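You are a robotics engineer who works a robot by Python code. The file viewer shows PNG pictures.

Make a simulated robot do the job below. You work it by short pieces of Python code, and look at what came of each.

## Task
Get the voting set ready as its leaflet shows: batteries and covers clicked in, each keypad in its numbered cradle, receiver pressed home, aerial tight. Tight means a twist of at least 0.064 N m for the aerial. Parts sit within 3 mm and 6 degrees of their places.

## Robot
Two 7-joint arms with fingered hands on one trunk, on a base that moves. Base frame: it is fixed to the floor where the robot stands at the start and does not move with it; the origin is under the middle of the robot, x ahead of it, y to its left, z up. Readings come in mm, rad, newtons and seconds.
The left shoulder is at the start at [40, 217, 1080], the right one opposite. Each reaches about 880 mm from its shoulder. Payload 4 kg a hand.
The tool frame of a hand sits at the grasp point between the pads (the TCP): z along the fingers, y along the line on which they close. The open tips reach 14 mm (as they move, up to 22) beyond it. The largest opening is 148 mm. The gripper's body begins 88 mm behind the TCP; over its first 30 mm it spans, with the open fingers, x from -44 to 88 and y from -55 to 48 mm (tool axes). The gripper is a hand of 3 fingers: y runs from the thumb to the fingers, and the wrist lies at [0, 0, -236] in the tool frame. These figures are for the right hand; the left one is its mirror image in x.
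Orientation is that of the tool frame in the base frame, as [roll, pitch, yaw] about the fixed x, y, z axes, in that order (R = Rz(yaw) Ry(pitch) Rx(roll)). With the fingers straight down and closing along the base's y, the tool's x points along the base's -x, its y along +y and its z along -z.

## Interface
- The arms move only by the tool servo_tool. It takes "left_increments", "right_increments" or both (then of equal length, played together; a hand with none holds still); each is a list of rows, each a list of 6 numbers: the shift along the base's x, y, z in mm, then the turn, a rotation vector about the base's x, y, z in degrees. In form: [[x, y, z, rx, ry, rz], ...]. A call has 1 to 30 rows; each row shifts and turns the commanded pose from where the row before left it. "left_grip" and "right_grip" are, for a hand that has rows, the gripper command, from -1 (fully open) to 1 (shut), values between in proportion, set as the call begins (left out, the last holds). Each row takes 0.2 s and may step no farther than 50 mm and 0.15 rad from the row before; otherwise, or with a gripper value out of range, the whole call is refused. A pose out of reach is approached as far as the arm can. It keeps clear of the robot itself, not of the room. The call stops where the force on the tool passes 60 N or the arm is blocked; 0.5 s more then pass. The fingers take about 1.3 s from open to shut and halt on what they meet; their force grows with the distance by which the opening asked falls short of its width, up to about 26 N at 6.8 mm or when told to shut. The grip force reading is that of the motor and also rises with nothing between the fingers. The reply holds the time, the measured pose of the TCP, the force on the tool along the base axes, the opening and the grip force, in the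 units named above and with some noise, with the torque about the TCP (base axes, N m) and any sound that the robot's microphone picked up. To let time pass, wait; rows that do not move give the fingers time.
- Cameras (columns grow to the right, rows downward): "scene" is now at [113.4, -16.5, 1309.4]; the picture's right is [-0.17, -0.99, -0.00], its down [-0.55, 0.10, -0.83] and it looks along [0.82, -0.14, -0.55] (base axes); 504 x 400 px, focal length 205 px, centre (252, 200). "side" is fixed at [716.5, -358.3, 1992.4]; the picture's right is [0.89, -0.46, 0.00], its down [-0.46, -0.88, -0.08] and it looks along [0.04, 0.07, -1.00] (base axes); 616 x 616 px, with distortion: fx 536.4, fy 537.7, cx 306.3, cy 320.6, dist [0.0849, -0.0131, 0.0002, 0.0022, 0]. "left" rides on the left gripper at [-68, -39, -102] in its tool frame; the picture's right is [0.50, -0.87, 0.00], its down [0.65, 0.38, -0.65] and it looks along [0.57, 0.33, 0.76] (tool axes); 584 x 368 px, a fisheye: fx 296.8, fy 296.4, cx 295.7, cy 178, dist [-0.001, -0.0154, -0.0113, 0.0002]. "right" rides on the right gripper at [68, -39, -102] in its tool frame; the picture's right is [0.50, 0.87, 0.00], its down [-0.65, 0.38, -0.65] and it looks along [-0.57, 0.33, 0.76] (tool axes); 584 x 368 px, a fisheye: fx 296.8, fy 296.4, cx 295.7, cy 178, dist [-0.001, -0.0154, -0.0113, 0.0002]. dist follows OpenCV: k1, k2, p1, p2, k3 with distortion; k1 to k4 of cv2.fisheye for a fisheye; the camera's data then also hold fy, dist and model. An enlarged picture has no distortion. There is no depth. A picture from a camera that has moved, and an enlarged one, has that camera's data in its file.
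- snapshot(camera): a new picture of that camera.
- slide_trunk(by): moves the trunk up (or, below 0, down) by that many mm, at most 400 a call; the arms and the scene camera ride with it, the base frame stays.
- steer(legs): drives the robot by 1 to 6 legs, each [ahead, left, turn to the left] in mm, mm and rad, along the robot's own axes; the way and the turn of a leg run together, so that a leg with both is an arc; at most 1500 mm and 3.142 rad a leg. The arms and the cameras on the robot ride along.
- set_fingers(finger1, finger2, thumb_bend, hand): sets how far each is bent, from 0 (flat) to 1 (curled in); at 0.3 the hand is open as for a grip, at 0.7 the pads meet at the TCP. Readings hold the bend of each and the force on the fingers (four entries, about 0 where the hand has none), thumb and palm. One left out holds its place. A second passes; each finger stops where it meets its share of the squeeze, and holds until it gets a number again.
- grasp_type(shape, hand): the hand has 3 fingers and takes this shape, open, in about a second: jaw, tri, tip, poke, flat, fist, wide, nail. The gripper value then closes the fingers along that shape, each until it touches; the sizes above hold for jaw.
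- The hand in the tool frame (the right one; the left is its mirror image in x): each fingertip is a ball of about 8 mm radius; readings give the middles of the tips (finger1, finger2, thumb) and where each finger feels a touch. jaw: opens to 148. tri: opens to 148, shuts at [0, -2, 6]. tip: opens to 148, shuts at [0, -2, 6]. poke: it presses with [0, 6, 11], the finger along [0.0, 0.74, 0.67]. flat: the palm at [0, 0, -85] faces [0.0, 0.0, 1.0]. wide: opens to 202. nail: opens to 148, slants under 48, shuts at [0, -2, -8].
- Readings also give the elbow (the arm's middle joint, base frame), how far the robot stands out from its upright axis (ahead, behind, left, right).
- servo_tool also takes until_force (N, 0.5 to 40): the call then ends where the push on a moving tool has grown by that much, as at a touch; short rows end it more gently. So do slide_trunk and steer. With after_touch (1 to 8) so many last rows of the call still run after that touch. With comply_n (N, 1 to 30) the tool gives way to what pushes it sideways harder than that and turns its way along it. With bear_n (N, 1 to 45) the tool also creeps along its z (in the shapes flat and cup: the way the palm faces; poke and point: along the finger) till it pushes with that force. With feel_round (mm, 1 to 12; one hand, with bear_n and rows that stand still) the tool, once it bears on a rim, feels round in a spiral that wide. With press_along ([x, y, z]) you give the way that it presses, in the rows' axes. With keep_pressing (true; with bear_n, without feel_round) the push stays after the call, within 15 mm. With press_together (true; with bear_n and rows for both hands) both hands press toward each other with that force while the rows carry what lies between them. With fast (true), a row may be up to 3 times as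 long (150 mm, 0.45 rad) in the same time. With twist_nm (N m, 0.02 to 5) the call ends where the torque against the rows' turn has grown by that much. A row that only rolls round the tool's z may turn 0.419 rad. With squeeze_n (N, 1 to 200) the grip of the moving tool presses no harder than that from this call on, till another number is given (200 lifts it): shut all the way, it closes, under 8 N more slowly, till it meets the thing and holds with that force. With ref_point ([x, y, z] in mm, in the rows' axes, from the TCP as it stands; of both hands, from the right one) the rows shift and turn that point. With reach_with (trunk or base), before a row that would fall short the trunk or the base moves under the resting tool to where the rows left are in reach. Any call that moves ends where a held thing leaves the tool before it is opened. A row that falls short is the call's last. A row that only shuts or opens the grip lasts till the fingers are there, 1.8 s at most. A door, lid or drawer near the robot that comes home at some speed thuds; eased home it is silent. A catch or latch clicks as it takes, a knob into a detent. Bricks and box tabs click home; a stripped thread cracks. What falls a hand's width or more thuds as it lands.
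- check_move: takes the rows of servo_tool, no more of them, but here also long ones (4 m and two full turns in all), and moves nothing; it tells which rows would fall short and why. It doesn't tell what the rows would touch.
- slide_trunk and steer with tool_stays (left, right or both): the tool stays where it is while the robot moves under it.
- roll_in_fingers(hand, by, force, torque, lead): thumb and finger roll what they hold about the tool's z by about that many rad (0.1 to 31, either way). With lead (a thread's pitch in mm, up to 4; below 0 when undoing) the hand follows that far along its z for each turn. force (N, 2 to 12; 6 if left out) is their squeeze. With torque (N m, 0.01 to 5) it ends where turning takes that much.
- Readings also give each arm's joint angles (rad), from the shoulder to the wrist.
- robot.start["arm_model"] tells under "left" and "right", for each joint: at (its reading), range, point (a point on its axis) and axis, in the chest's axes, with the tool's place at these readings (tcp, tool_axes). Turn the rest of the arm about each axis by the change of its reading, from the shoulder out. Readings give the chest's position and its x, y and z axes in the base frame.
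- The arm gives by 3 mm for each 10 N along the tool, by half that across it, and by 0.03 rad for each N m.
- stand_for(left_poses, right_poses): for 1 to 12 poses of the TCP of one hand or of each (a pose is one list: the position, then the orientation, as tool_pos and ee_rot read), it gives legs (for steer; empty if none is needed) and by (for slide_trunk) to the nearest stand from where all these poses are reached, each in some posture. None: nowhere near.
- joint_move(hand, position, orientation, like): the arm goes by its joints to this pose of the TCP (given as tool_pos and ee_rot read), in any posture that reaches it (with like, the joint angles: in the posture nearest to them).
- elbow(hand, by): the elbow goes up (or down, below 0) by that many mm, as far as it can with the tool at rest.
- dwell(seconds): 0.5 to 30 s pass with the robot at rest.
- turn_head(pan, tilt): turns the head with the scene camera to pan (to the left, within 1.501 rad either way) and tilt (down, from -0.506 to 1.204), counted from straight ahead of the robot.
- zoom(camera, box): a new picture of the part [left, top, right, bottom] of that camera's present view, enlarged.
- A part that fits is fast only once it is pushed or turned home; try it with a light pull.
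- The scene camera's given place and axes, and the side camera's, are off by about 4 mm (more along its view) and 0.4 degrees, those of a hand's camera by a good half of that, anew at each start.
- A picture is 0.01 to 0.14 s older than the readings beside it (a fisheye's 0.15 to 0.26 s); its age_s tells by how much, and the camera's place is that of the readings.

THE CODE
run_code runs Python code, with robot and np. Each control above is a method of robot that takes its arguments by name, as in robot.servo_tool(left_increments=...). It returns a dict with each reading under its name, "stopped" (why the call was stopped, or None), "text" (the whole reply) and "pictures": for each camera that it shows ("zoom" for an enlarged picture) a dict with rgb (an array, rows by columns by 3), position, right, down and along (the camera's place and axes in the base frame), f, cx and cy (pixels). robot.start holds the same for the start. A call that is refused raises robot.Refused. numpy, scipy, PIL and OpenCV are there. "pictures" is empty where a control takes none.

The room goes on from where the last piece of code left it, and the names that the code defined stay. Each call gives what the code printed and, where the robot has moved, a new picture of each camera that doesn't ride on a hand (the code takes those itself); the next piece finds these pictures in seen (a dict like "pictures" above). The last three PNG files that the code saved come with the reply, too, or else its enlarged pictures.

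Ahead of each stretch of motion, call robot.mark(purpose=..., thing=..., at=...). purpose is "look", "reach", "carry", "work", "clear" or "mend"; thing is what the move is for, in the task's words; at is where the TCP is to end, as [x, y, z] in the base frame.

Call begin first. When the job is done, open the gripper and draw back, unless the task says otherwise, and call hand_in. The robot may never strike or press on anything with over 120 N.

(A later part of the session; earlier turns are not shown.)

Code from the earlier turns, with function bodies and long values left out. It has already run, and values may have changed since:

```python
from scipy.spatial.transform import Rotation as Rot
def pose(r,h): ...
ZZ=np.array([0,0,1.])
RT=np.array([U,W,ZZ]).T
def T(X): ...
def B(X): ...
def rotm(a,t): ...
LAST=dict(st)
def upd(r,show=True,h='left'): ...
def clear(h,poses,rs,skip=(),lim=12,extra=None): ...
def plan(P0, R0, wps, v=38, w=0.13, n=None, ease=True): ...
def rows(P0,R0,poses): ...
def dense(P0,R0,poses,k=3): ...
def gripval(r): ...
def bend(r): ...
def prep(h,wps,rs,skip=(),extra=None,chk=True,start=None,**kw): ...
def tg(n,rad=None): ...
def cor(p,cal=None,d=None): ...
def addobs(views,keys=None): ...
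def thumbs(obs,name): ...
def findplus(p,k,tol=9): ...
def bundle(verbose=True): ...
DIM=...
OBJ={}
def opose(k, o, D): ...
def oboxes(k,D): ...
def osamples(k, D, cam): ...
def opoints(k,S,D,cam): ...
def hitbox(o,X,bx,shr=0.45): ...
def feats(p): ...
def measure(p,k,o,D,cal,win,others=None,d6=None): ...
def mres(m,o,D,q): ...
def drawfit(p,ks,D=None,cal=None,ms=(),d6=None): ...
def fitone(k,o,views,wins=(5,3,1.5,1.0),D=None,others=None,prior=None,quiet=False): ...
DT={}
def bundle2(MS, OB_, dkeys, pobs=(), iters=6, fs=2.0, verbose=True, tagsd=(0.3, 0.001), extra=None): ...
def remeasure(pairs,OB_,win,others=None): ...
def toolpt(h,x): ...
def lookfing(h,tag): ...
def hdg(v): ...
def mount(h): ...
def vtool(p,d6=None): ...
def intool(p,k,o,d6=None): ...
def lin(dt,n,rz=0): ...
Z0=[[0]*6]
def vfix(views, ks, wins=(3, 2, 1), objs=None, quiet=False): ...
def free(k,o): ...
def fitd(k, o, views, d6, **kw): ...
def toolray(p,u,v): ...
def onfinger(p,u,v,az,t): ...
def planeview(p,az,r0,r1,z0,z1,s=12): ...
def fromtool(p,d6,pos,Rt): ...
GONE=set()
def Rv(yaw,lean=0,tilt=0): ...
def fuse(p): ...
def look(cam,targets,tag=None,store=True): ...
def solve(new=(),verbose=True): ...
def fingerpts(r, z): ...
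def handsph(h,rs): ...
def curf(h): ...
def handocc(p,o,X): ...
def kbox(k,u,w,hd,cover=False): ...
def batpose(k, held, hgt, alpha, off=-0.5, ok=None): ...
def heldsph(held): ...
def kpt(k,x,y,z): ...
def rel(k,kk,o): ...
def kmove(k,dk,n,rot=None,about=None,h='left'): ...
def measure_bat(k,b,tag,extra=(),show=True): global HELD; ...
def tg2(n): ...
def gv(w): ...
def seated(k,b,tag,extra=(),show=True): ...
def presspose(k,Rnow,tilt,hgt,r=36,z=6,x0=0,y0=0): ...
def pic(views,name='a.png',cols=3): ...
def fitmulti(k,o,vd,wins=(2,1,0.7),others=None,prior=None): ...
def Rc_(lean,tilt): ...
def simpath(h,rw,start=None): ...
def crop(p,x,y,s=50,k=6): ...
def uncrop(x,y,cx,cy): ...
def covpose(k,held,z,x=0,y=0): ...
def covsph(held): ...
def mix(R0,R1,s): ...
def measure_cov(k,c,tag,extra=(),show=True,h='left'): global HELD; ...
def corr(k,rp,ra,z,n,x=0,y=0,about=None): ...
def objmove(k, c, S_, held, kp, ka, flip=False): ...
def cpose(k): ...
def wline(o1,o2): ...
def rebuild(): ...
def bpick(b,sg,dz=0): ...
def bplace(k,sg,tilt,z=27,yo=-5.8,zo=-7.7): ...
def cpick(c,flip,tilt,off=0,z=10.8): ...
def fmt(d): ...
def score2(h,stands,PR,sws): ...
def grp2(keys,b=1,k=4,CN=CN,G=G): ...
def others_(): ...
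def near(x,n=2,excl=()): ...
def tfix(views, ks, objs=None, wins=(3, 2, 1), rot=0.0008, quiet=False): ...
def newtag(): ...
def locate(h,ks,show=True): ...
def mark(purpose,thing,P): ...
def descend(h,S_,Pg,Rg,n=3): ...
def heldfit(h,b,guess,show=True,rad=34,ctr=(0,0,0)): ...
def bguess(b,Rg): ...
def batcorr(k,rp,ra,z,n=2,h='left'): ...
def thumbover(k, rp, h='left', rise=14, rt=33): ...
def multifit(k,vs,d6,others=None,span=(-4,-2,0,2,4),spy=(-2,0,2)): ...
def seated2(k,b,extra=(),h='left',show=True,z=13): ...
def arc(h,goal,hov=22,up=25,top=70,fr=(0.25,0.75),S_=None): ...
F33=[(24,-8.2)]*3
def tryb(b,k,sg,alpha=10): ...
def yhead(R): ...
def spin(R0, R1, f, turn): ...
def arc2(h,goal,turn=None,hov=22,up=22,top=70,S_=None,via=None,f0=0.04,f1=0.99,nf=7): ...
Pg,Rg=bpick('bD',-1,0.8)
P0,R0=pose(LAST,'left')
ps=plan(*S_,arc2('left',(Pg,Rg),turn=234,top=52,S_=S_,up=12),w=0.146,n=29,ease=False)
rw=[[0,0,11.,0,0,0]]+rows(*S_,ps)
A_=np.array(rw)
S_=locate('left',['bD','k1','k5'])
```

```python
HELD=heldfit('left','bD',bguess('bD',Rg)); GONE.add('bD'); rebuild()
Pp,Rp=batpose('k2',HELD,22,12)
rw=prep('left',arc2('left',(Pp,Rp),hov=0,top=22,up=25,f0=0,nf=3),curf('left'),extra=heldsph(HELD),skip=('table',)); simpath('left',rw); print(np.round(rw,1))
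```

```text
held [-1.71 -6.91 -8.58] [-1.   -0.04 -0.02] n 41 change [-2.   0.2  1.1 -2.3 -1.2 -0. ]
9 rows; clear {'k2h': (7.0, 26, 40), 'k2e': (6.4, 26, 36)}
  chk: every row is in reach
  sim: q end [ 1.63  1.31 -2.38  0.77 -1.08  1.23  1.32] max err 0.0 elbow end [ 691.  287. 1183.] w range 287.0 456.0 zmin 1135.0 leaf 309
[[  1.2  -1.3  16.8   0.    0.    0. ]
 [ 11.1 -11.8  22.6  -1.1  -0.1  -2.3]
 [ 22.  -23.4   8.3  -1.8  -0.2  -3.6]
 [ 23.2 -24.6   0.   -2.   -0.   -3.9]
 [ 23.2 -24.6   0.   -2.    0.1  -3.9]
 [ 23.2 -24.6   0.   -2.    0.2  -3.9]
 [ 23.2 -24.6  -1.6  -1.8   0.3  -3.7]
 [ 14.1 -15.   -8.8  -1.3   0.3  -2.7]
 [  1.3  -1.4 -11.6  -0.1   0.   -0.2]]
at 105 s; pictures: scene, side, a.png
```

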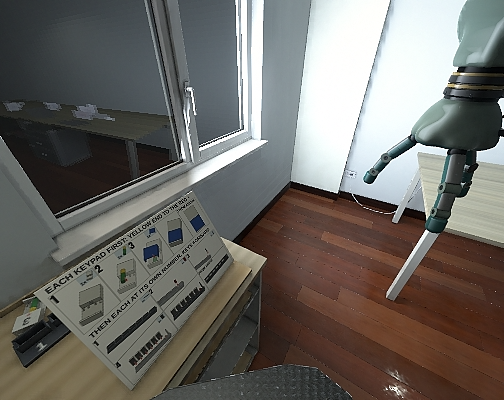

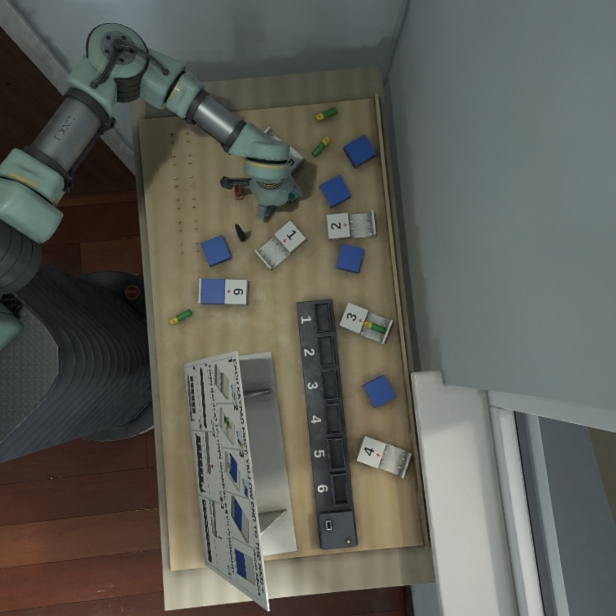

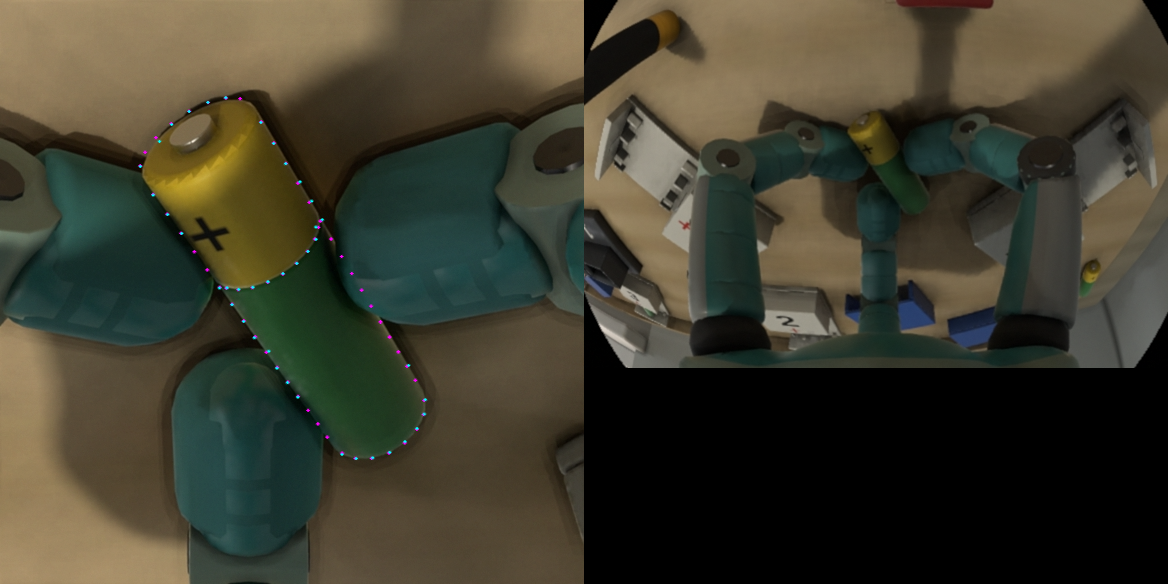

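```python
Pp,Rp=batpose('k2',HELD,25,12)
rw=prep('left',arc2('left',(Pp,Rp),hov=0,top=22,up=25,f0=0,nf=3),curf('left'),extra=heldsph(HELD),skip=('table',),chk=False,n=10)
mark('carry','battery into keypad 2',batpose('k2',HELD,9,12)[0])
r=upd(robot.servo_tool(left_increments=rw+Z0))
HELD=heldfit('left','bD',HELD,show=False)
rp,ra,vs=measure_bat('k2','bD',newtag(),['cE','cD'])
```

```text
10 rows; clear {'k2h': (9.5, 29, 40), 'k2e': (9.0, 29, 36)}
t 107.3 stop None | left tcp [953.29 223.06 842.7 ] y-heading 272.7 tilt 12.3 F [-0.11  0.28 -1.1 ] w 15.1 gf 5.2
   q [1.564, 1.342, -2.203, 0.785, -1.21, 1.272, 1.346] elb [ 686.  293. 1176.] bend [0.72, 0.73, 0.57] ff [2.7, 3.3, 0.0, 0.1, 6.1, 0.1] tips [[-11.3, 6.0, -7.9], [11.0, 5.5, -9.2], [-0.3, -19.9, -9.0]]
   extra {'left_touch': [[-11.0, 0.5, -8.0], [10.7, 0.2, -6.9], [-0.2, -14.0, -7.5]], "left joints allow a turn about the tool's z of": [4.363, -1.745]}
held [-0.55 -6.93 -6.75] [-1.   -0.01 -0.02] n 34 change [ 1.2 -0.3 -1.8  1.9 -0.4 -0. ]
vfix [-0.42  0.59  0.86] [-0.24 -0.11 -0.27] [('k2', 44, 0.05), ('k2', 18, 0.03), ('cE', 24, 0.24), ('cD', 31, 0.05)]
held [-0.41 -6.83 -6.58] [-1.   -0.01 -0.02] n 29 rel [-4.57 -0.17 34.35] [ 1.94 -0.07 11.82]
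at 107 s; pictures: scene, side, a.png
```

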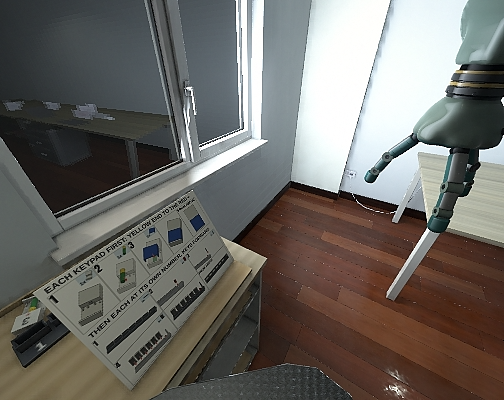

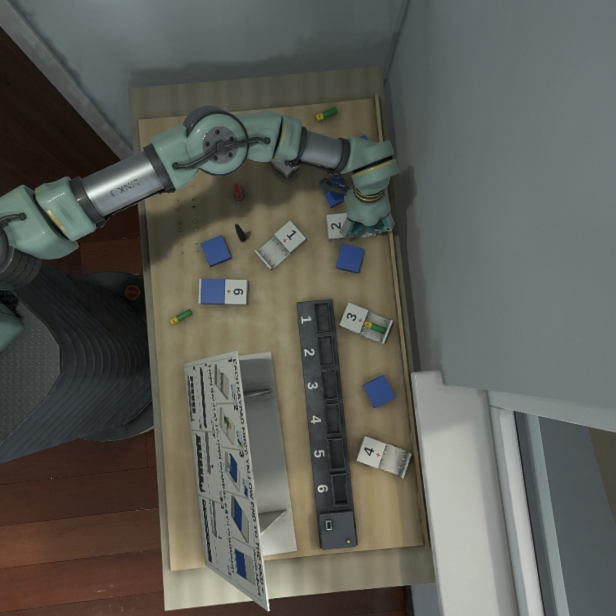

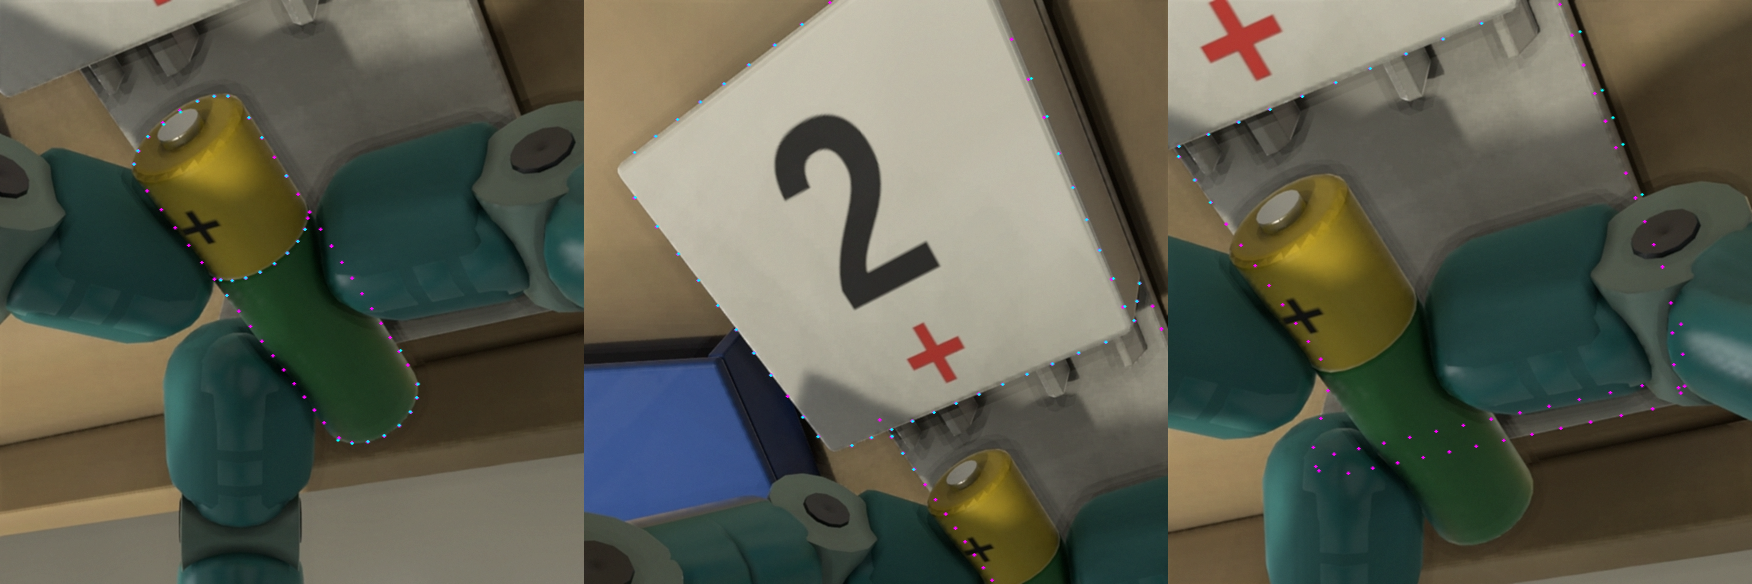

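```python
r=upd(robot.servo_tool(left_increments=batcorr('k2',rp,ra,30.5,n=1)+Z0))
rp,ra,vs=measure_bat('k2','bD',newtag(),['cE','cD'],show=False)
if abs(rp[0]+0.5)<2:
    rw=kmove('k2',[-0.5-rp[0],-rp[1],(23.5-rp[2])*.3],1)+kmove('k2',[0,0,(23.5-rp[2])*.7],1)
    r=upd(robot.servo_tool(left_increments=rw+Z0))
    rp,ra,vs=measure_bat('k2','bD',newtag(),['cE','cD'])
```

```text
t 107.9 stop None | left tcp [949.06 221.79 837.3 ] y-heading 270.6 tilt 12.1 F [ 0.58 -0.09 -0.3 ] w 15.1 gf 4.7
   q [1.555, 1.346, -2.199, 0.798, -1.208, 1.267, 1.316] elb [ 684.  297. 1181.] bend [0.72, 0.73, 0.57] ff [2.6, 3.3, 0.0, 0.0, 6.1, 0.0] tips [[-11.3, 6.0, -7.9], [11.0, 5.5, -9.2], [-0.3, -19.9, -9.0]]
   extra {'left_touch': [[-11.1, 0.1, -7.4], [11.0, 1.0, -6.9], [-0.5, -14.4, -6.4]], "left joints allow a turn about the tool's z of": [4.363, -1.745]}
vfix [-0.46  0.64  0.58] [-0.02 -0.3   0.19] [('k2', 47, 0.06), ('k2', 25, 0.04), ('cE', 11, 0.07), ('cD', 32, 0.05)]
held [-0.34 -6.72 -6.59] [-1.   -0.02 -0.01] n 33 rel [-1.38  0.8  30.92] [ 0.02  0.05 12.02]
t 108.8 stop None | left tcp [946.87 224.58 830.8 ] y-heading 270.5 tilt 12.1 F [-0.24  0.87 -0.9 ] w 15.6 gf 5.2
   q [1.522, 1.342, -2.192, 0.791, -1.178, 1.25, 1.306] elb [ 687.  295. 1176.] bend [0.73, 0.73, 0.57] ff [2.0, 2.6, 0.0, 0.0, 4.7, 0.1] tips [[-10.2, 7.1, -9.0], [11.0, 5.5, -9.2], [-0.3, -19.9, -9.0]]
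   extra {'left_touch': [[-9.8, -0.6, -7.8], [9.4, 0.5, -7.7], [0.1, -13.7, -8.4]], "left joints allow a turn about the tool's z of": [4.189, -1.745]}
vfix [-0.71  1.93  0.54] [-0.36 -0.32  0.03] [('k2', 34, 0.05), ('k2', 18, 0.17), ('cE', 17, 0.27), ('cD', 30, 0.22)]
held [ 0.19 -6.45 -5.93] [-1.   -0.02 -0.01] n 32 rel [-0.54 -0.84 23.5 ] [-0.43 -0.16 11.83]
at 109 s; pictures: scene, side, a.png
```

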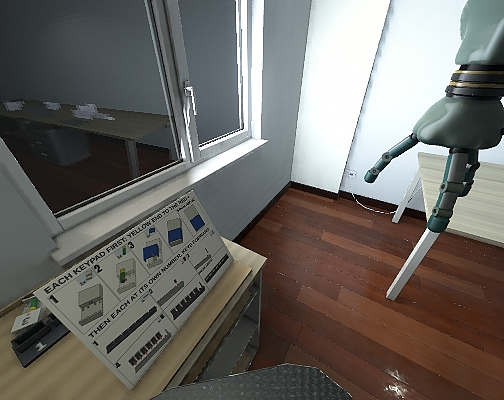

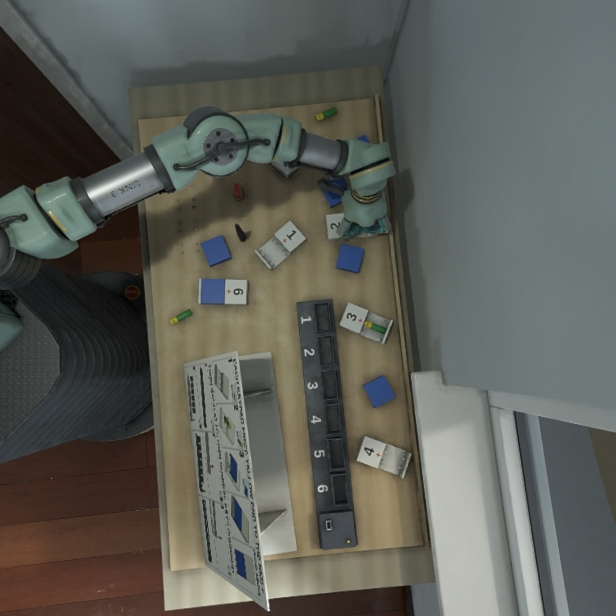

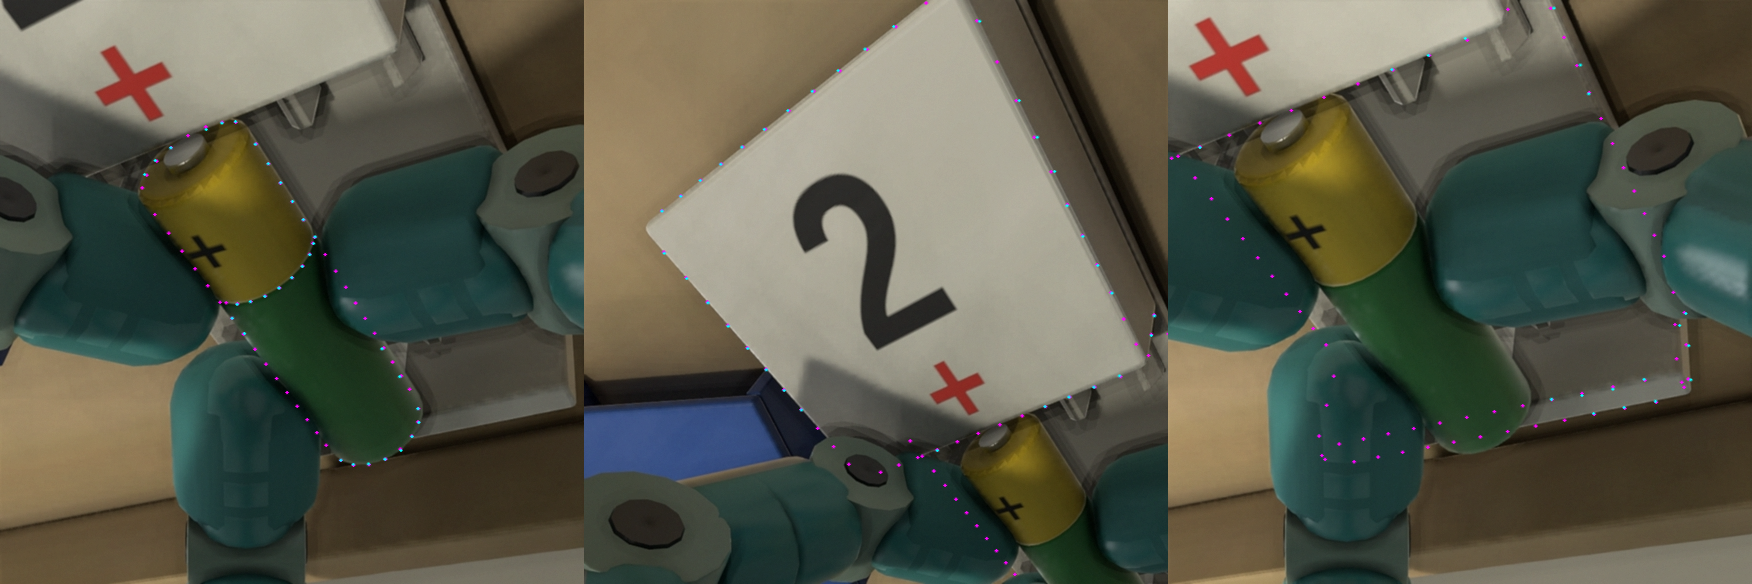

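```python
def relonly(k,b,vs,nk=2):
    objs={**others_(),b:fromtool(vs[0],None,*HELD)}
    d6,ms=vfix(vs[1:1+nk],[k]*nk,objs=objs)
    o,ms2=fitd(b,fromtool(vs[0],d6,*HELD),[vs[0]],d6,wins=(2,1),prior=[5,5,5,5,5,0.01 if b[0]=='b' else 5],quiet=True); rp,ra=rel(k,b,o); print('rel',rp,ra)
    d7,_=tfix(vs[1+nk:],[p['name'] for p in vs[1+nk:]],objs=objs); ok,_=fitd(k,OBJ[k],vs[1:1+nk],d7,others=objs,quiet=True); print('keypad vs neighbours',ok-OBJ[k])
    return rp,ra
rp,ra=relonly('k2','bD',vs)
```

```text
vfix [-0.28  1.31  0.62] [-0.02 -0.03 -0.04] [('k2', 35, 0.03), ('k2', 15, 0.06)]
rel [-0.55 -0.55 23.59] [-0.81  0.03 12.14]
tfix [-0.23  0.76 -0.09] [-0.03  0.02 -0.03] [('cE', 15, 0.11), ('cD', 41, 0.07)]
keypad vs neighbours [-0.79  0.39  0.01]
at 109 s; pictures: none, as the robot has not moved
```

```python
def thumbover(k,rp,h='left',zt=27.5,rt=32):
    # rows: rise, shift so that the thumb's flat lies over the bay's axis, its underside at zt
    P,R=pose(LAST,h); Pk,Rk=opose(k,OBJ[k],DIM)
    cur=rp+Rk.T@(R@np.array([0,-rt,-3.6])-R@HELD[0]); dy=-cur[1]; rise=zt+2.5-cur[2]
    return kmove(k,[0,0,rise*0.7],1,h=h)+kmove(k,[0,dy*0.45,rise*0.3],1,h=h)+kmove(k,[0,dy*0.55,0],1,h=h)
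rw=thumbover('k2',rp); print(np.round(rw,1))
P0,R0=pose(LAST,'left'); Pe=P0+np.sum(rw,0)[:3]+[0,0,-11.5]; print(T(Pe),clear('left',[(Pe,R0)],F33,skip=('k2','table')))
mark('work','battery in keypad 2',Pe)
r=upd(robot.servo_tool(left_increments=Z0+Z0+rw+Z0,left_grip=gv(33)))
vs=seated2('k2','bD',['cE','cD'],z=19)
```

```text
[[  0.    0.    9.8   0.    0.    0. ]
 [ -4.2 -10.5   4.2   0.    0.    0. ]
 [ -5.1 -12.8   0.    0.    0.    0. ]]
[946.91 199.54 833.35] {'cE': (6.3, 0, 1)}
t 111.1 stop None | left tcp [946.72 199.19 844.5 ] y-heading 270.5 tilt 12.1 F [0.59 0.13 0.5 ] w 32.6 gf 0.0
   q [1.606, 1.347, -2.196, 0.874, -1.279, 1.258, 1.41] elb [ 687.  297. 1185.] bend [0.66, 0.66, 0.54] ff [0.0, 0.0, 0.1, 0.0, 0.1, 0.0] tips [[-21.2, 11.2, -8.6], [20.9, 12.2, -8.2], [0.8, -25.1, -7.2]]
   extra {"left joints allow a turn about the tool's z of": [4.363, -1.571]}
vfix [1.39 0.2  0.13] [0.07 0.54 0.4 ] [('k2', 22, 0.38), ('k2', 14, 0.38), ('k2', 21, 0.39), ('cE', 24, 0.22), ('cD', 40, 0.13)]
battery in bay [-0.94 -3.81 21.17] [-0.22  1.54 -0.  ] 9
at 111 s; pictures: scene, side, a.png
```

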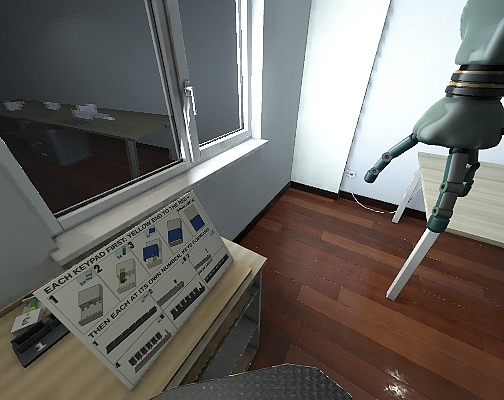

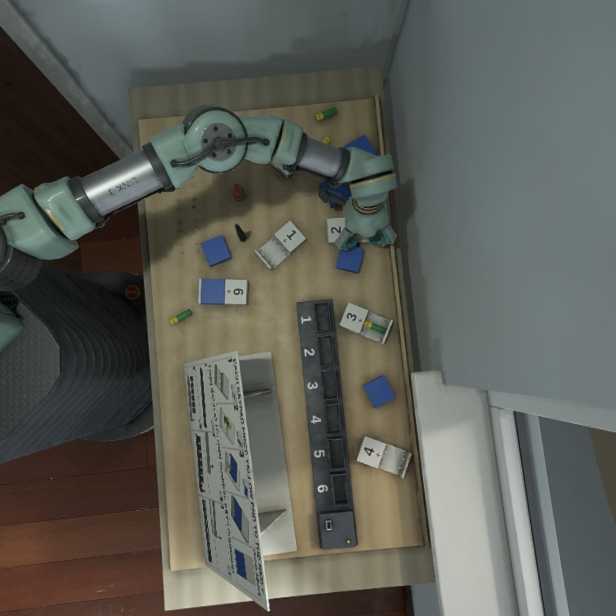

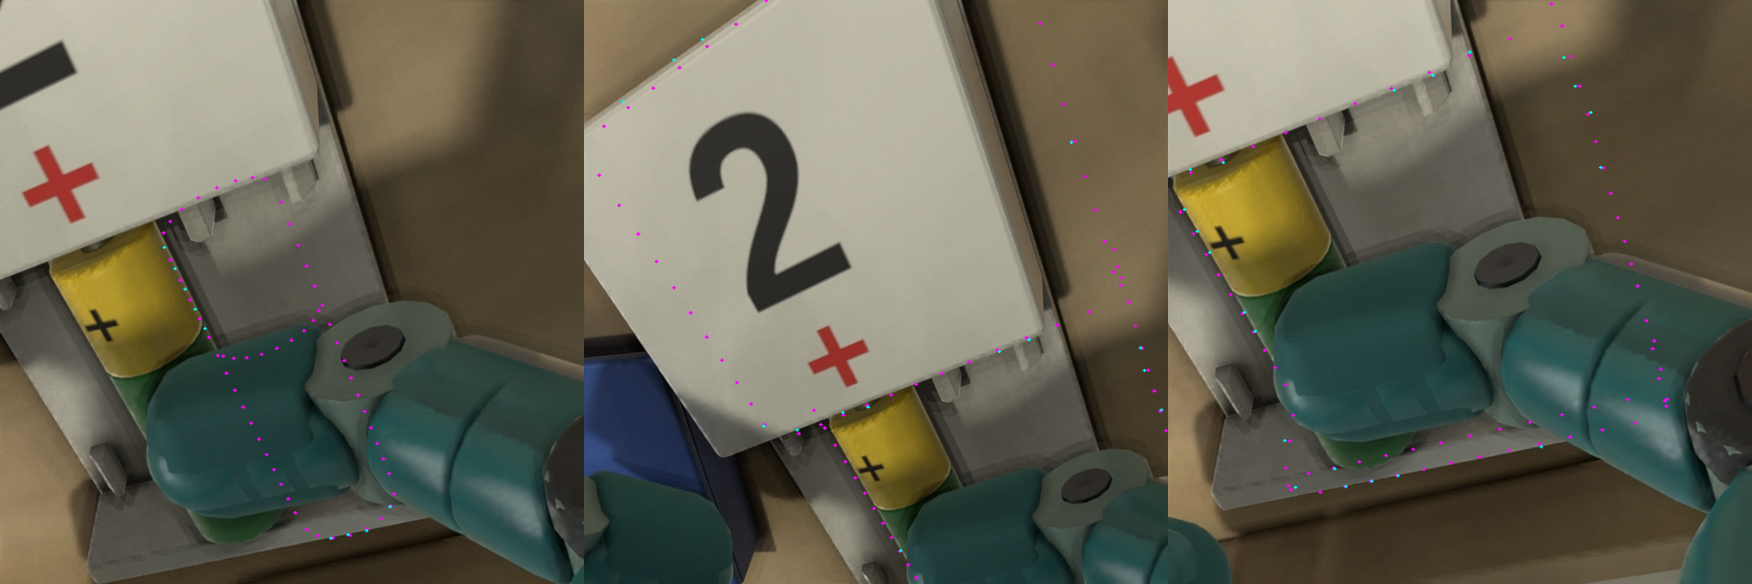

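```python
tag=vs[0]['tag']
d6,_=tfix(vs[3:],['cE','cD'])
def multifit(k,vs,d6,others=None,span=(-4,-2,0,2,4),spy=(-2,0,2),sph=(0,)):
    best=None; o0=OBJ[k].copy(); a_=np.radians(o0[2])
    for dx in span:
        for dy in spy:
          for dh in sph:
            o=o0+np.r_[dx*np.cos(a_)-dy*np.sin(a_),dx*np.sin(a_)+dy*np.cos(a_),dh,np.zeros(len(o0)-3)]
            try: o,ms=fitd(k,o,vs,d6,wins=(3,1.5,0.6),others=others,quiet=True)
            except Exception as e: continue
            n=sum(len(m['S']) for m in ms)
            if best is None or n>best[0]: best=(n,o,ms)
    return best
n,o,ms=multifit('k2',vs[:3],d6,span=(-2,1),spy=(6,9,12,15)); print(n,o,o-OBJ['k2']); OBJ['k2']=o; rebuild()
vs=seated2('k2','bD',['cE','cD'],z=19)
def thumbrel(k,v,h='left',rt=32):
    P,R=vtool(v,DT[v['tag']]); Pk,Rk=opose(k,OBJ[k],DIM); return Rk.T@(P+R@np.array([0,-rt,-3.6])-Pk)
print(thumbrel('k2',vs[0]))
```

```text
tfix [ 0.29 -0.36  0.94] [-0.    0.06 -0.02] [('cE', 28, 0.43), ('cD', 46, 0.07)]
114 [947.57 219.32 178.01] [ -0.66 -11.13  -2.09]
vfix [ 0.4  -0.21  1.03] [-0.06  0.1   0.01] [('k2', 45, 0.04), ('k2', 49, 0.08), ('k2', 37, 0.03), ('cE', 21, 0.65), ('cD', 44, 0.07)]
battery in bay [-0.86  0.57 17.7 ] [ 1.4   1.53 -0.  ] 28
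[  1.05 -12.5   28.65]
at 111 s; pictures: a.png
```

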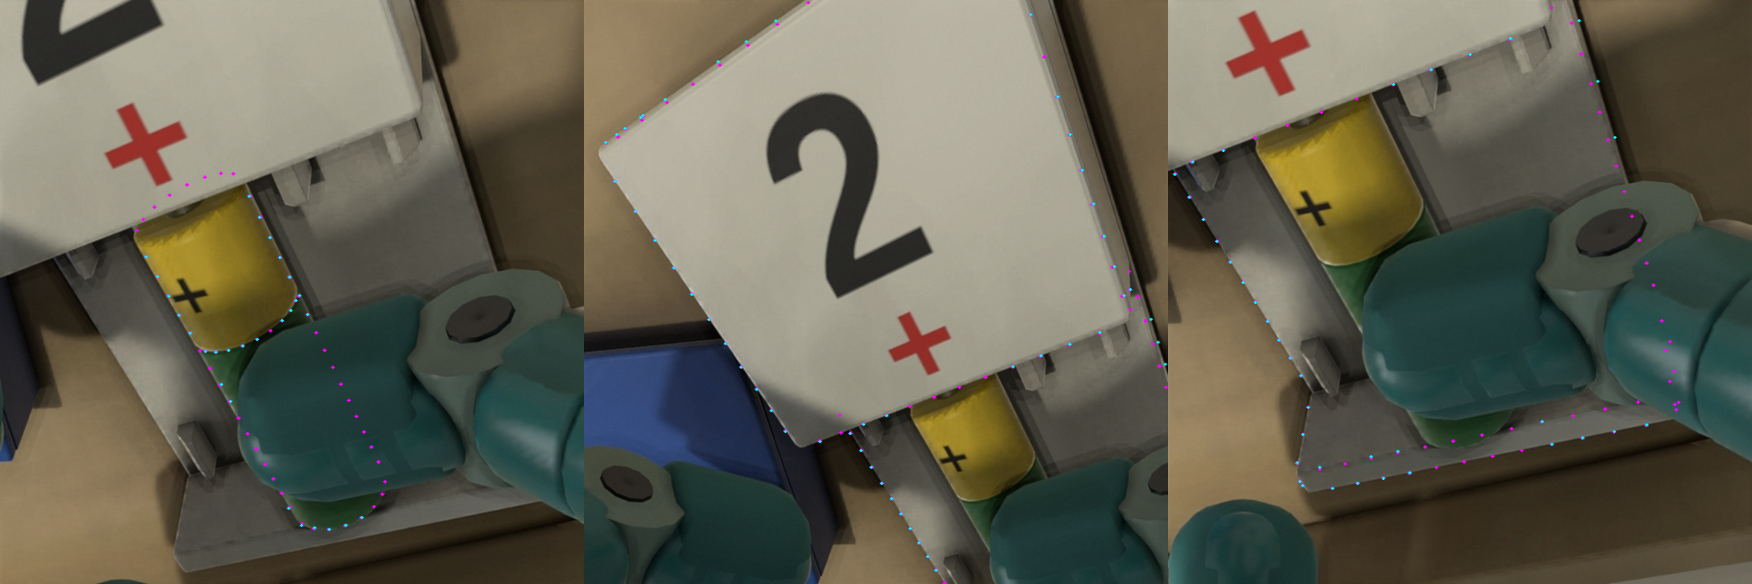

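```python
tag=vs[0]['tag']; d6,_=vfix(vs[:3]+[vs[4]],['k2']*3+['cD'],quiet=True)
n,o,ms=multifit('cE',[vs[3]],d6,others=others_(),span=(-2,0,2),spy=(-3,0,3)); print(n,o,o-OBJ['cE']); OBJ['cE']=o; rebuild()
t_=thumbrel('k2',vs[0],rt=31)
rw=kmove('k2',[-0.5-t_[0],-t_[1],0],2)
P0,R0=pose(LAST,'left'); Pe=P0+np.sum(rw,0)[:3]+[0,0,-11.5]; print(T(Pe),clear('left',[(Pe,R0)],F33,skip=('k2','table')))
mark('work','battery in keypad 2',Pe)
r=upd(robot.servo_tool(left_increments=rw+Z0))
r=upd(robot.servo_tool(left_increments=kmove('k2',[0,0,-19],5),until_force=13))
vs=seated2('k2','bD',['cE','cD'])
```

```text
24 [917.13 158.32 161.19] [-0.61  0.25  0.99]
[947.82 187.62 833.  ] {'cE': (5.7, 0, 1)}
t 112.2 stop None | left tcp [947.93 187.61 843.4 ] y-heading 270.5 tilt 12.1 F [ 0.19  0.07 -0.4 ] w 32.8 gf 0.1
   q [1.606, 1.33, -2.192, 0.881, -1.283, 1.251, 1.438] elb [ 687.  291. 1184.] bend [0.66, 0.66, 0.54] ff [0.0, 0.0, 0.0, 0.1, 0.0, 0.0] tips [[-21.2, 11.2, -8.6], [20.9, 12.2, -8.2], [0.8, -25.1, -7.2]]
   extra {"left joints allow a turn about the tool's z of": [4.363, -1.571]}
t 113.9 stop stopped in row 5 (left hand): the force on the tool changed by as much as was asked; the commanded pose now lies on the row's line, as far along as the tool got | left tcp [948.94 186.72 834.3 ] y-heading 270.9 tilt 11.4 F [-1.45 -0.69  8.4 ] w 32.1 gf 0.1
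   q [1.559, 1.306, -2.183, 0.853, -1.255, 1.229, 1.442] elb [ 691.  283. 1179.] bend [0.66, 0.66, 0.55] ff [0.1, 0.0, 0.0, 0.0, 8.0, 0.1] tips [[-21.2, 11.2, -8.6], [20.9, 12.2, -8.2], [0.0, -24.0, -8.1]]
   extra {'left_touch': [None, None, [0.0, -31.6, -3.0]], "left joints allow a turn about the tool's z of": [4.363, -1.571], 'heard': 'snap', 'stopped in row 5 (left hand)': "the force on the tool changed by as much as was asked; the commanded pose now lies on the row's line, as far along as the tool got"}
vfix [-0.83 -0.75  0.8 ] [-0.02  0.04 -0.06] [('k2', 52, 0.05), ('k2', 53, 0.06), ('k2', 49, 0.05), ('cE', 32, 0.17), ('cD', 34, 0.32)]
battery in bay [-0.02  0.04 13.21] [ 0.41  0.98 -0.  ] 17
at 114 s; pictures: scene, side, a.png
```

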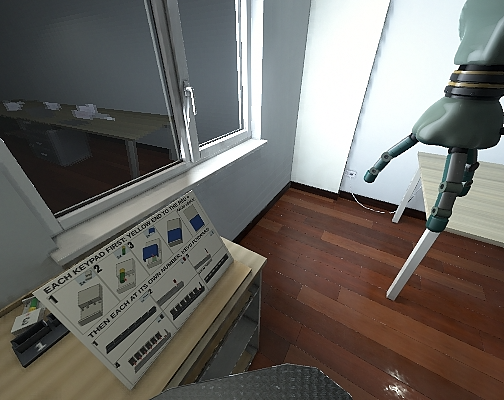

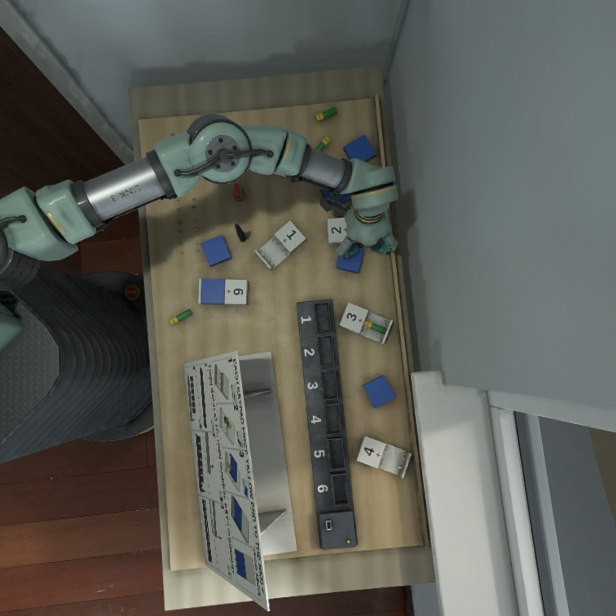

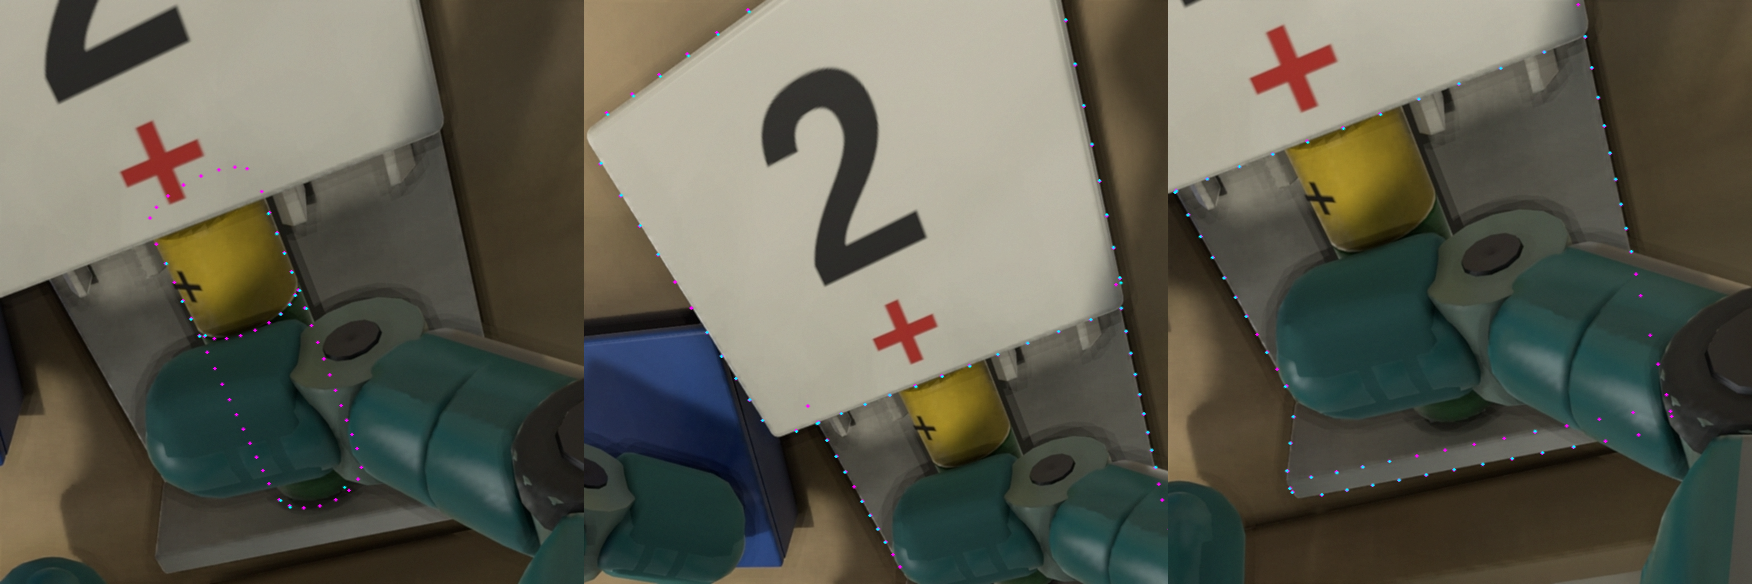

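```python
def start_cmd(h='left',dz=0): P,R=pose(LAST,h); return P+[0,0,dz],R
def goto(h,goal,rs,skip=(),lift=0,give=0,n=None,w=0.13,v=38,extra=None,**kw):
    # rows from the present pose; give: how far the commanded pose lies under the measured one; lift: first row straight up
    P0,R0=pose(LAST,h); S_=(P0+[0,0,lift],R0); pre=[[0,0,float(lift+give),0,0,0]] if lift else []
    ps=plan(*S_,arc2(h,goal,S_=S_,**kw),w=w,v=v,n=n); rw=pre+rows(*S_,ps)
    print(len(rw),'rows; clear',clear(h,dense(*S_,ps),rs,skip,extra=extra)); c=robot.check_move(**{h+'_increments':rw}); print('  chk:',c['text'].split('\n')[0][:300]); simpath(h,rw)
    return rw
Pg,Rg=bpick('bE',1,1.5)
rw=goto('left',(Pg,Rg),F33,skip=('k2',),lift=10,give=4,top=28,up=10,nf=3); print(np.round(rw,1))
```

```text
10 rows; clear {}
  chk: every row is in reach
  sim: q end [ 1.87  1.68 -2.34  0.91 -1.7   1.4   1.97] max err 0.0 elbow end [ 621.  395. 1172.] w range 286.0 402.0 zmin 1171.0 leaf 309
[[  0.    0.   14.    0.    0.    0. ]
 [  0.9   9.6  14.5   0.7  -0.2   2.8]
 [  2.6  27.3  12.4   1.1  -0.2   4.2]
 [  3.4  35.4   1.1   1.7  -0.1   6.2]
 [  3.4  35.5   0.    1.7  -0.1   6.4]
 [  3.4  35.5   0.    1.7   0.2   6.4]
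 [  3.4  35.5   0.    1.7   0.3   6.4]
 [  3.2  34.   -8.1   1.5   0.5   5.7]
 [  1.7  17.5 -16.8   1.    0.4   3.9]
 [  0.3   2.7 -12.1   0.1   0.    0.4]]
at 114 s; pictures: scene, side
```

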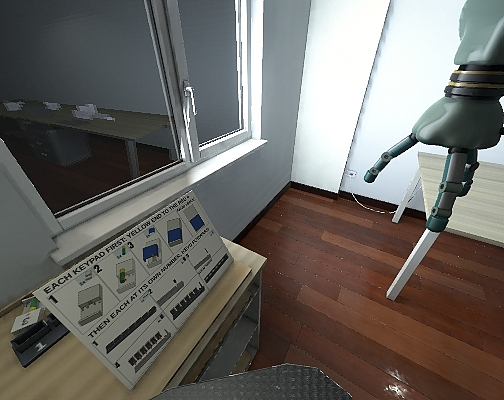

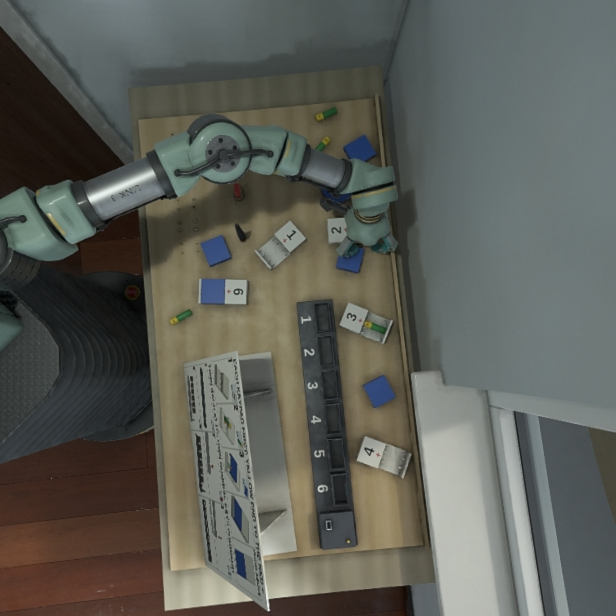

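```python
mark('reach','battery for keypad 1',Pg)
r=upd(robot.servo_tool(left_increments=rw+Z0))
S_=locate('left',['bE','cC','cD','bF']); print('tool',T(S_[0]),'goal',T(Pg),yhead(S_[1]),yhead(Rg))
```

```text
t 116.5 stop None | left tcp [881.83 410.75 837.  ] y-heading 313.0 tilt 0.7 F [-0.02 -0.22  0.2 ] w 32.8 gf 0.0
   q [1.752, 1.693, -2.238, 0.939, -1.663, 1.367, 1.977] elb [ 616.  397. 1177.] bend [0.66, 0.66, 0.54] ff [0.0, 0.0, 0.0, 0.0, 0.0, 0.0] tips [[-21.2, 11.2, -8.6], [20.9, 12.2, -8.2], [0.3, -24.8, -7.9]]
   extra {"left joints allow a turn about the tool's z of": [4.887, -1.047]}
tfix [-0.79  0.95  0.93] [-0.02 -0.15  0.05] [('bE', 45, 0.14), ('cC', 40, 0.2), ('cD', 24, 0.18), ('bF', 32, 0.33)]
tool [882.67 410.7  837.09] goal [882.7  411.04 813.27] 313.12026812919254 313.1945345812068
at 117 s; pictures: scene, side, a.png
```

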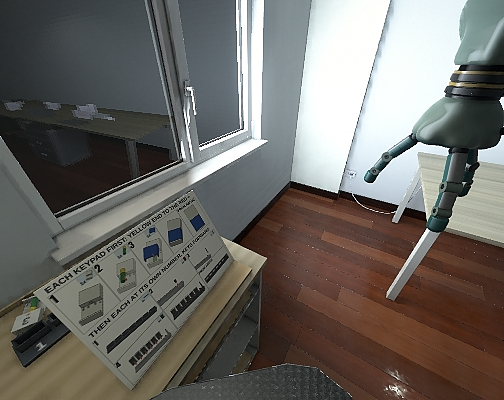

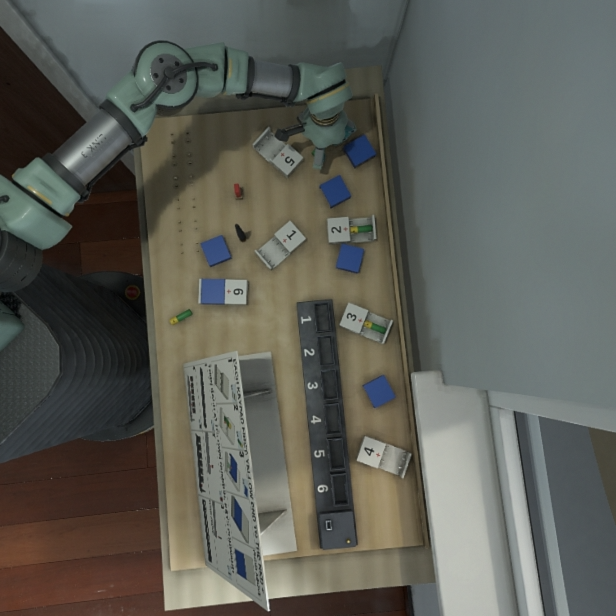

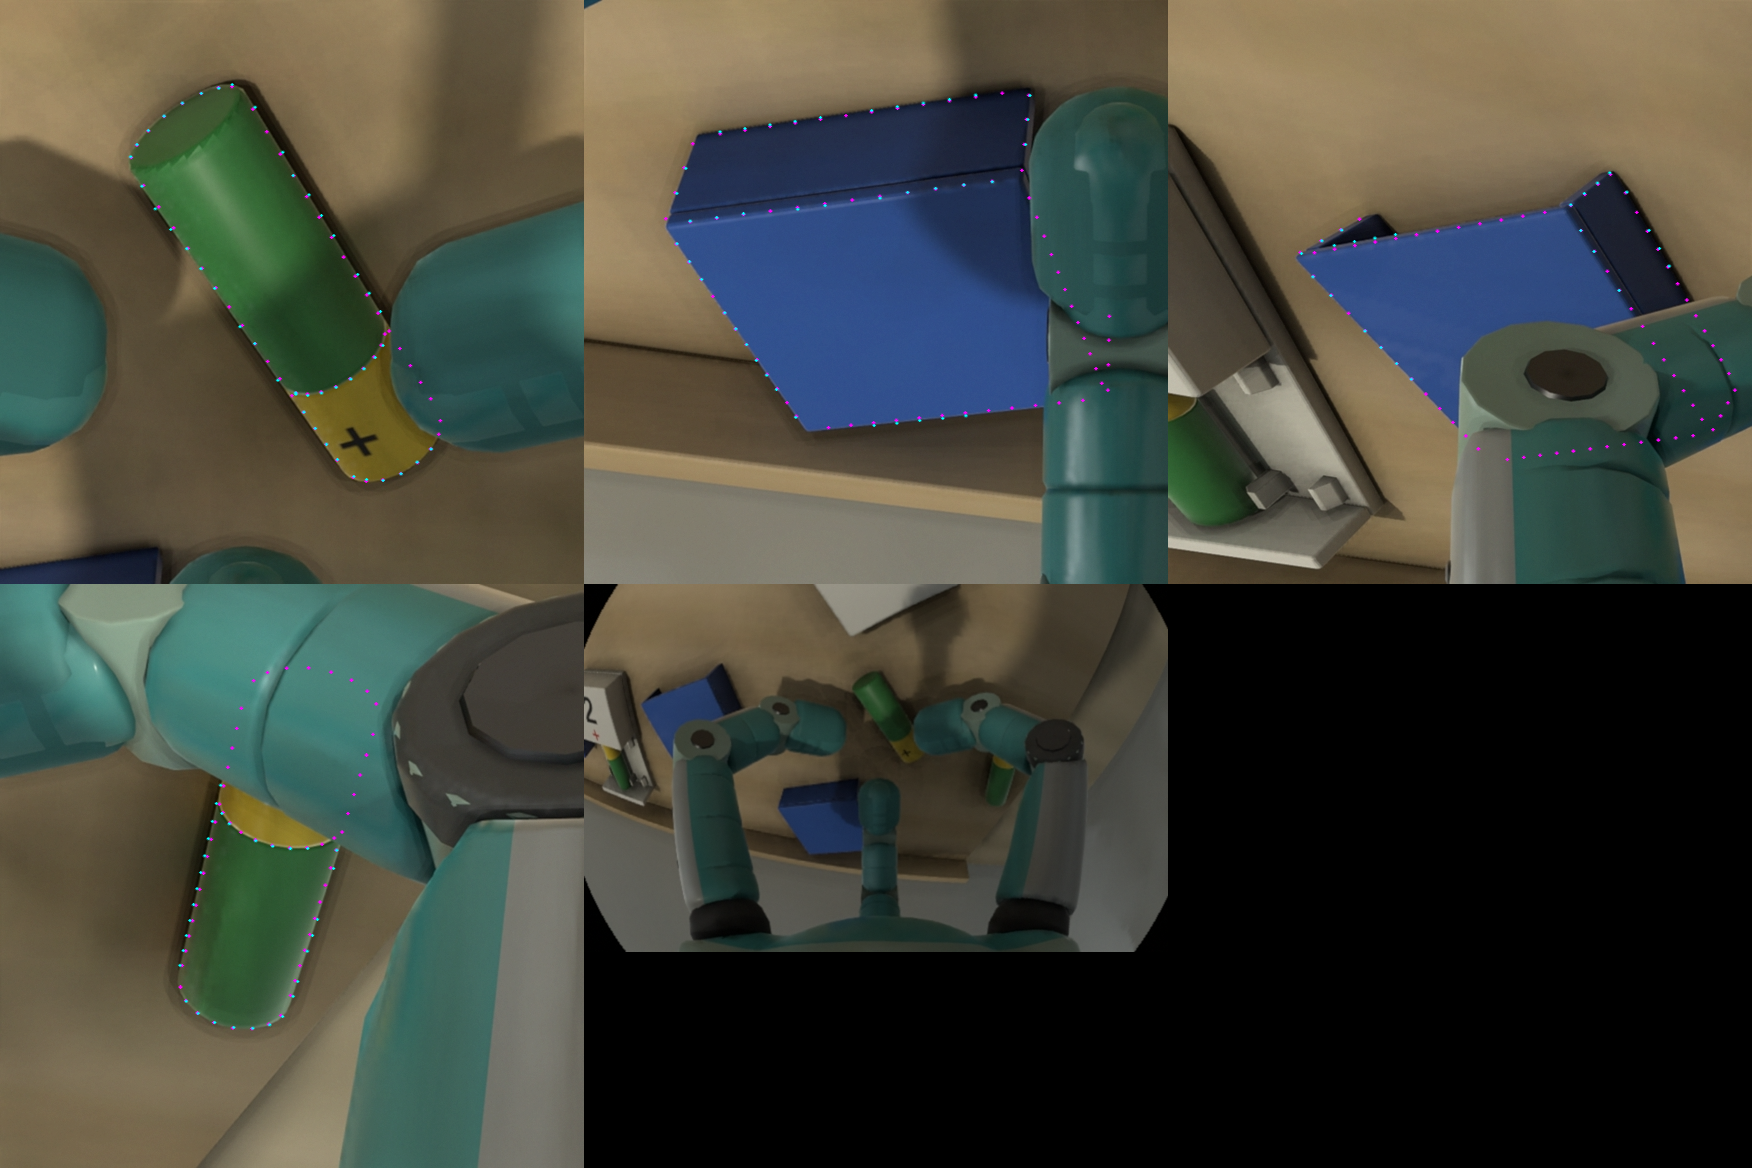

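```python
r=upd(robot.servo_tool(left_increments=descend('left',S_,Pg,Rg,n=3)+Z0))
r=upd(robot.servo_tool(left_increments=Z0,left_grip=1,squeeze_n=5))
HELD=heldfit('left','bE',bguess('bE',Rg)); GONE.add('bE'); rebuild()
H_=(HELD[0]+[0,0,2],HELD[1]); Pp,Rp=batpose('k1',H_,22,10)
rw=goto('left',(Pp,Rp),curf('left'),extra=heldsph(H_),skip=('table',),hov=0,top=24,up=25,f0=0,nf=3,via=(25,-10,0)); print(np.round(rw,1))
print(clear('left',[batpose('k1',H_,13,10)],F33,skip=('table','k1')))
```

```text
t 117.6 stop None | left tcp [881.77 412.78 814.7 ] y-heading 313.1 tilt 0.3 F [ 0.06 -0.41  0.3 ] w 32.8 gf 0.0
   q [1.726, 1.632, -2.393, 0.887, -1.457, 1.243, 1.967] elb [ 629.  386. 1176.] bend [0.66, 0.66, 0.54] ff [0.1, 0.0, 0.0, 0.0, 0.0, 0.0] tips [[-21.2, 11.2, -8.6], [20.9, 12.2, -8.2], [0.3, -24.8, -7.9]]
   extra {"left joints allow a turn about the tool's z of": [4.887, -1.047]}
t 119.3 stop None | left tcp [881.77 412.78 814.5 ] y-heading 313.1 tilt 0.2 F [0.17 0.39 0.  ] w 14.6 gf 4.8
   q [1.726, 1.632, -2.393, 0.887, -1.457, 1.243, 1.967] elb [ 631.  382. 1175.] bend [0.74, 0.73, 0.57] ff [2.7, 2.4, 0.0, 0.0, 5.0, 0.1] tips [[-7.8, 6.8, -9.5], [8.9, 7.4, -9.7], [0.2, -19.1, -8.3]]
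   extra {'left_mean force': [-0.08, 0.07, 0.01], 'left_touch': [[-7.7, -0.4, -7.5], [8.6, -0.3, -6.3], [0.2, -12.6, -6.3]], 'right_mean force': [0.16, 0.07, -0.15], "left joints allow a turn about the tool's z of": [4.887, -1.047]}
held [-0.71 -6.44 -6.8 ] [1.   0.04 0.06] n 30 change [-1.  -0.  -0.7 -2.3  3.4  0. ]
10 rows; clear {'aerial': (7.6, 29, 26), 'k1h': (7.0, 29, 40), 'k1e': (6.4, 29, 36), 'cC': (9.6, 0, 14)}
  chk: every row is in reach
  sim: q end [ 2.09  1.91 -2.35  2.06 -2.36  1.47  2.92] max err 0.0 elbow end [ 568.  437. 1129.] w range 399.0 439.0 zmin 1129.0 leaf 242
[[ -2.3  -1.7  18.2  -0.   -0.    0. ]
 [-11.  -16.3  23.2  -0.8  -0.6  -0.5]
 [-18.5 -29.7   9.9  -1.1  -0.8  -0.7]
 [-23.6 -28.4   0.   -1.2  -0.9  -0.7]
 [-26.8 -25.4   0.   -1.2  -0.8  -0.7]
 [-30.3 -21.1   0.   -1.2  -0.8  -0.7]
 [-32.4 -17.8   0.   -1.2  -0.8  -0.7]
 [-34.  -14.   -2.5  -1.   -0.7  -0.6]
 [-21.7  -9.1  -8.9  -0.9  -0.5  -0.5]
 [ -2.2  -1.9 -12.5  -0.1  -0.   -0. ]]
{'aerial': (6.2, 0, 26)}
at 119 s; pictures: scene, side, a.png
```

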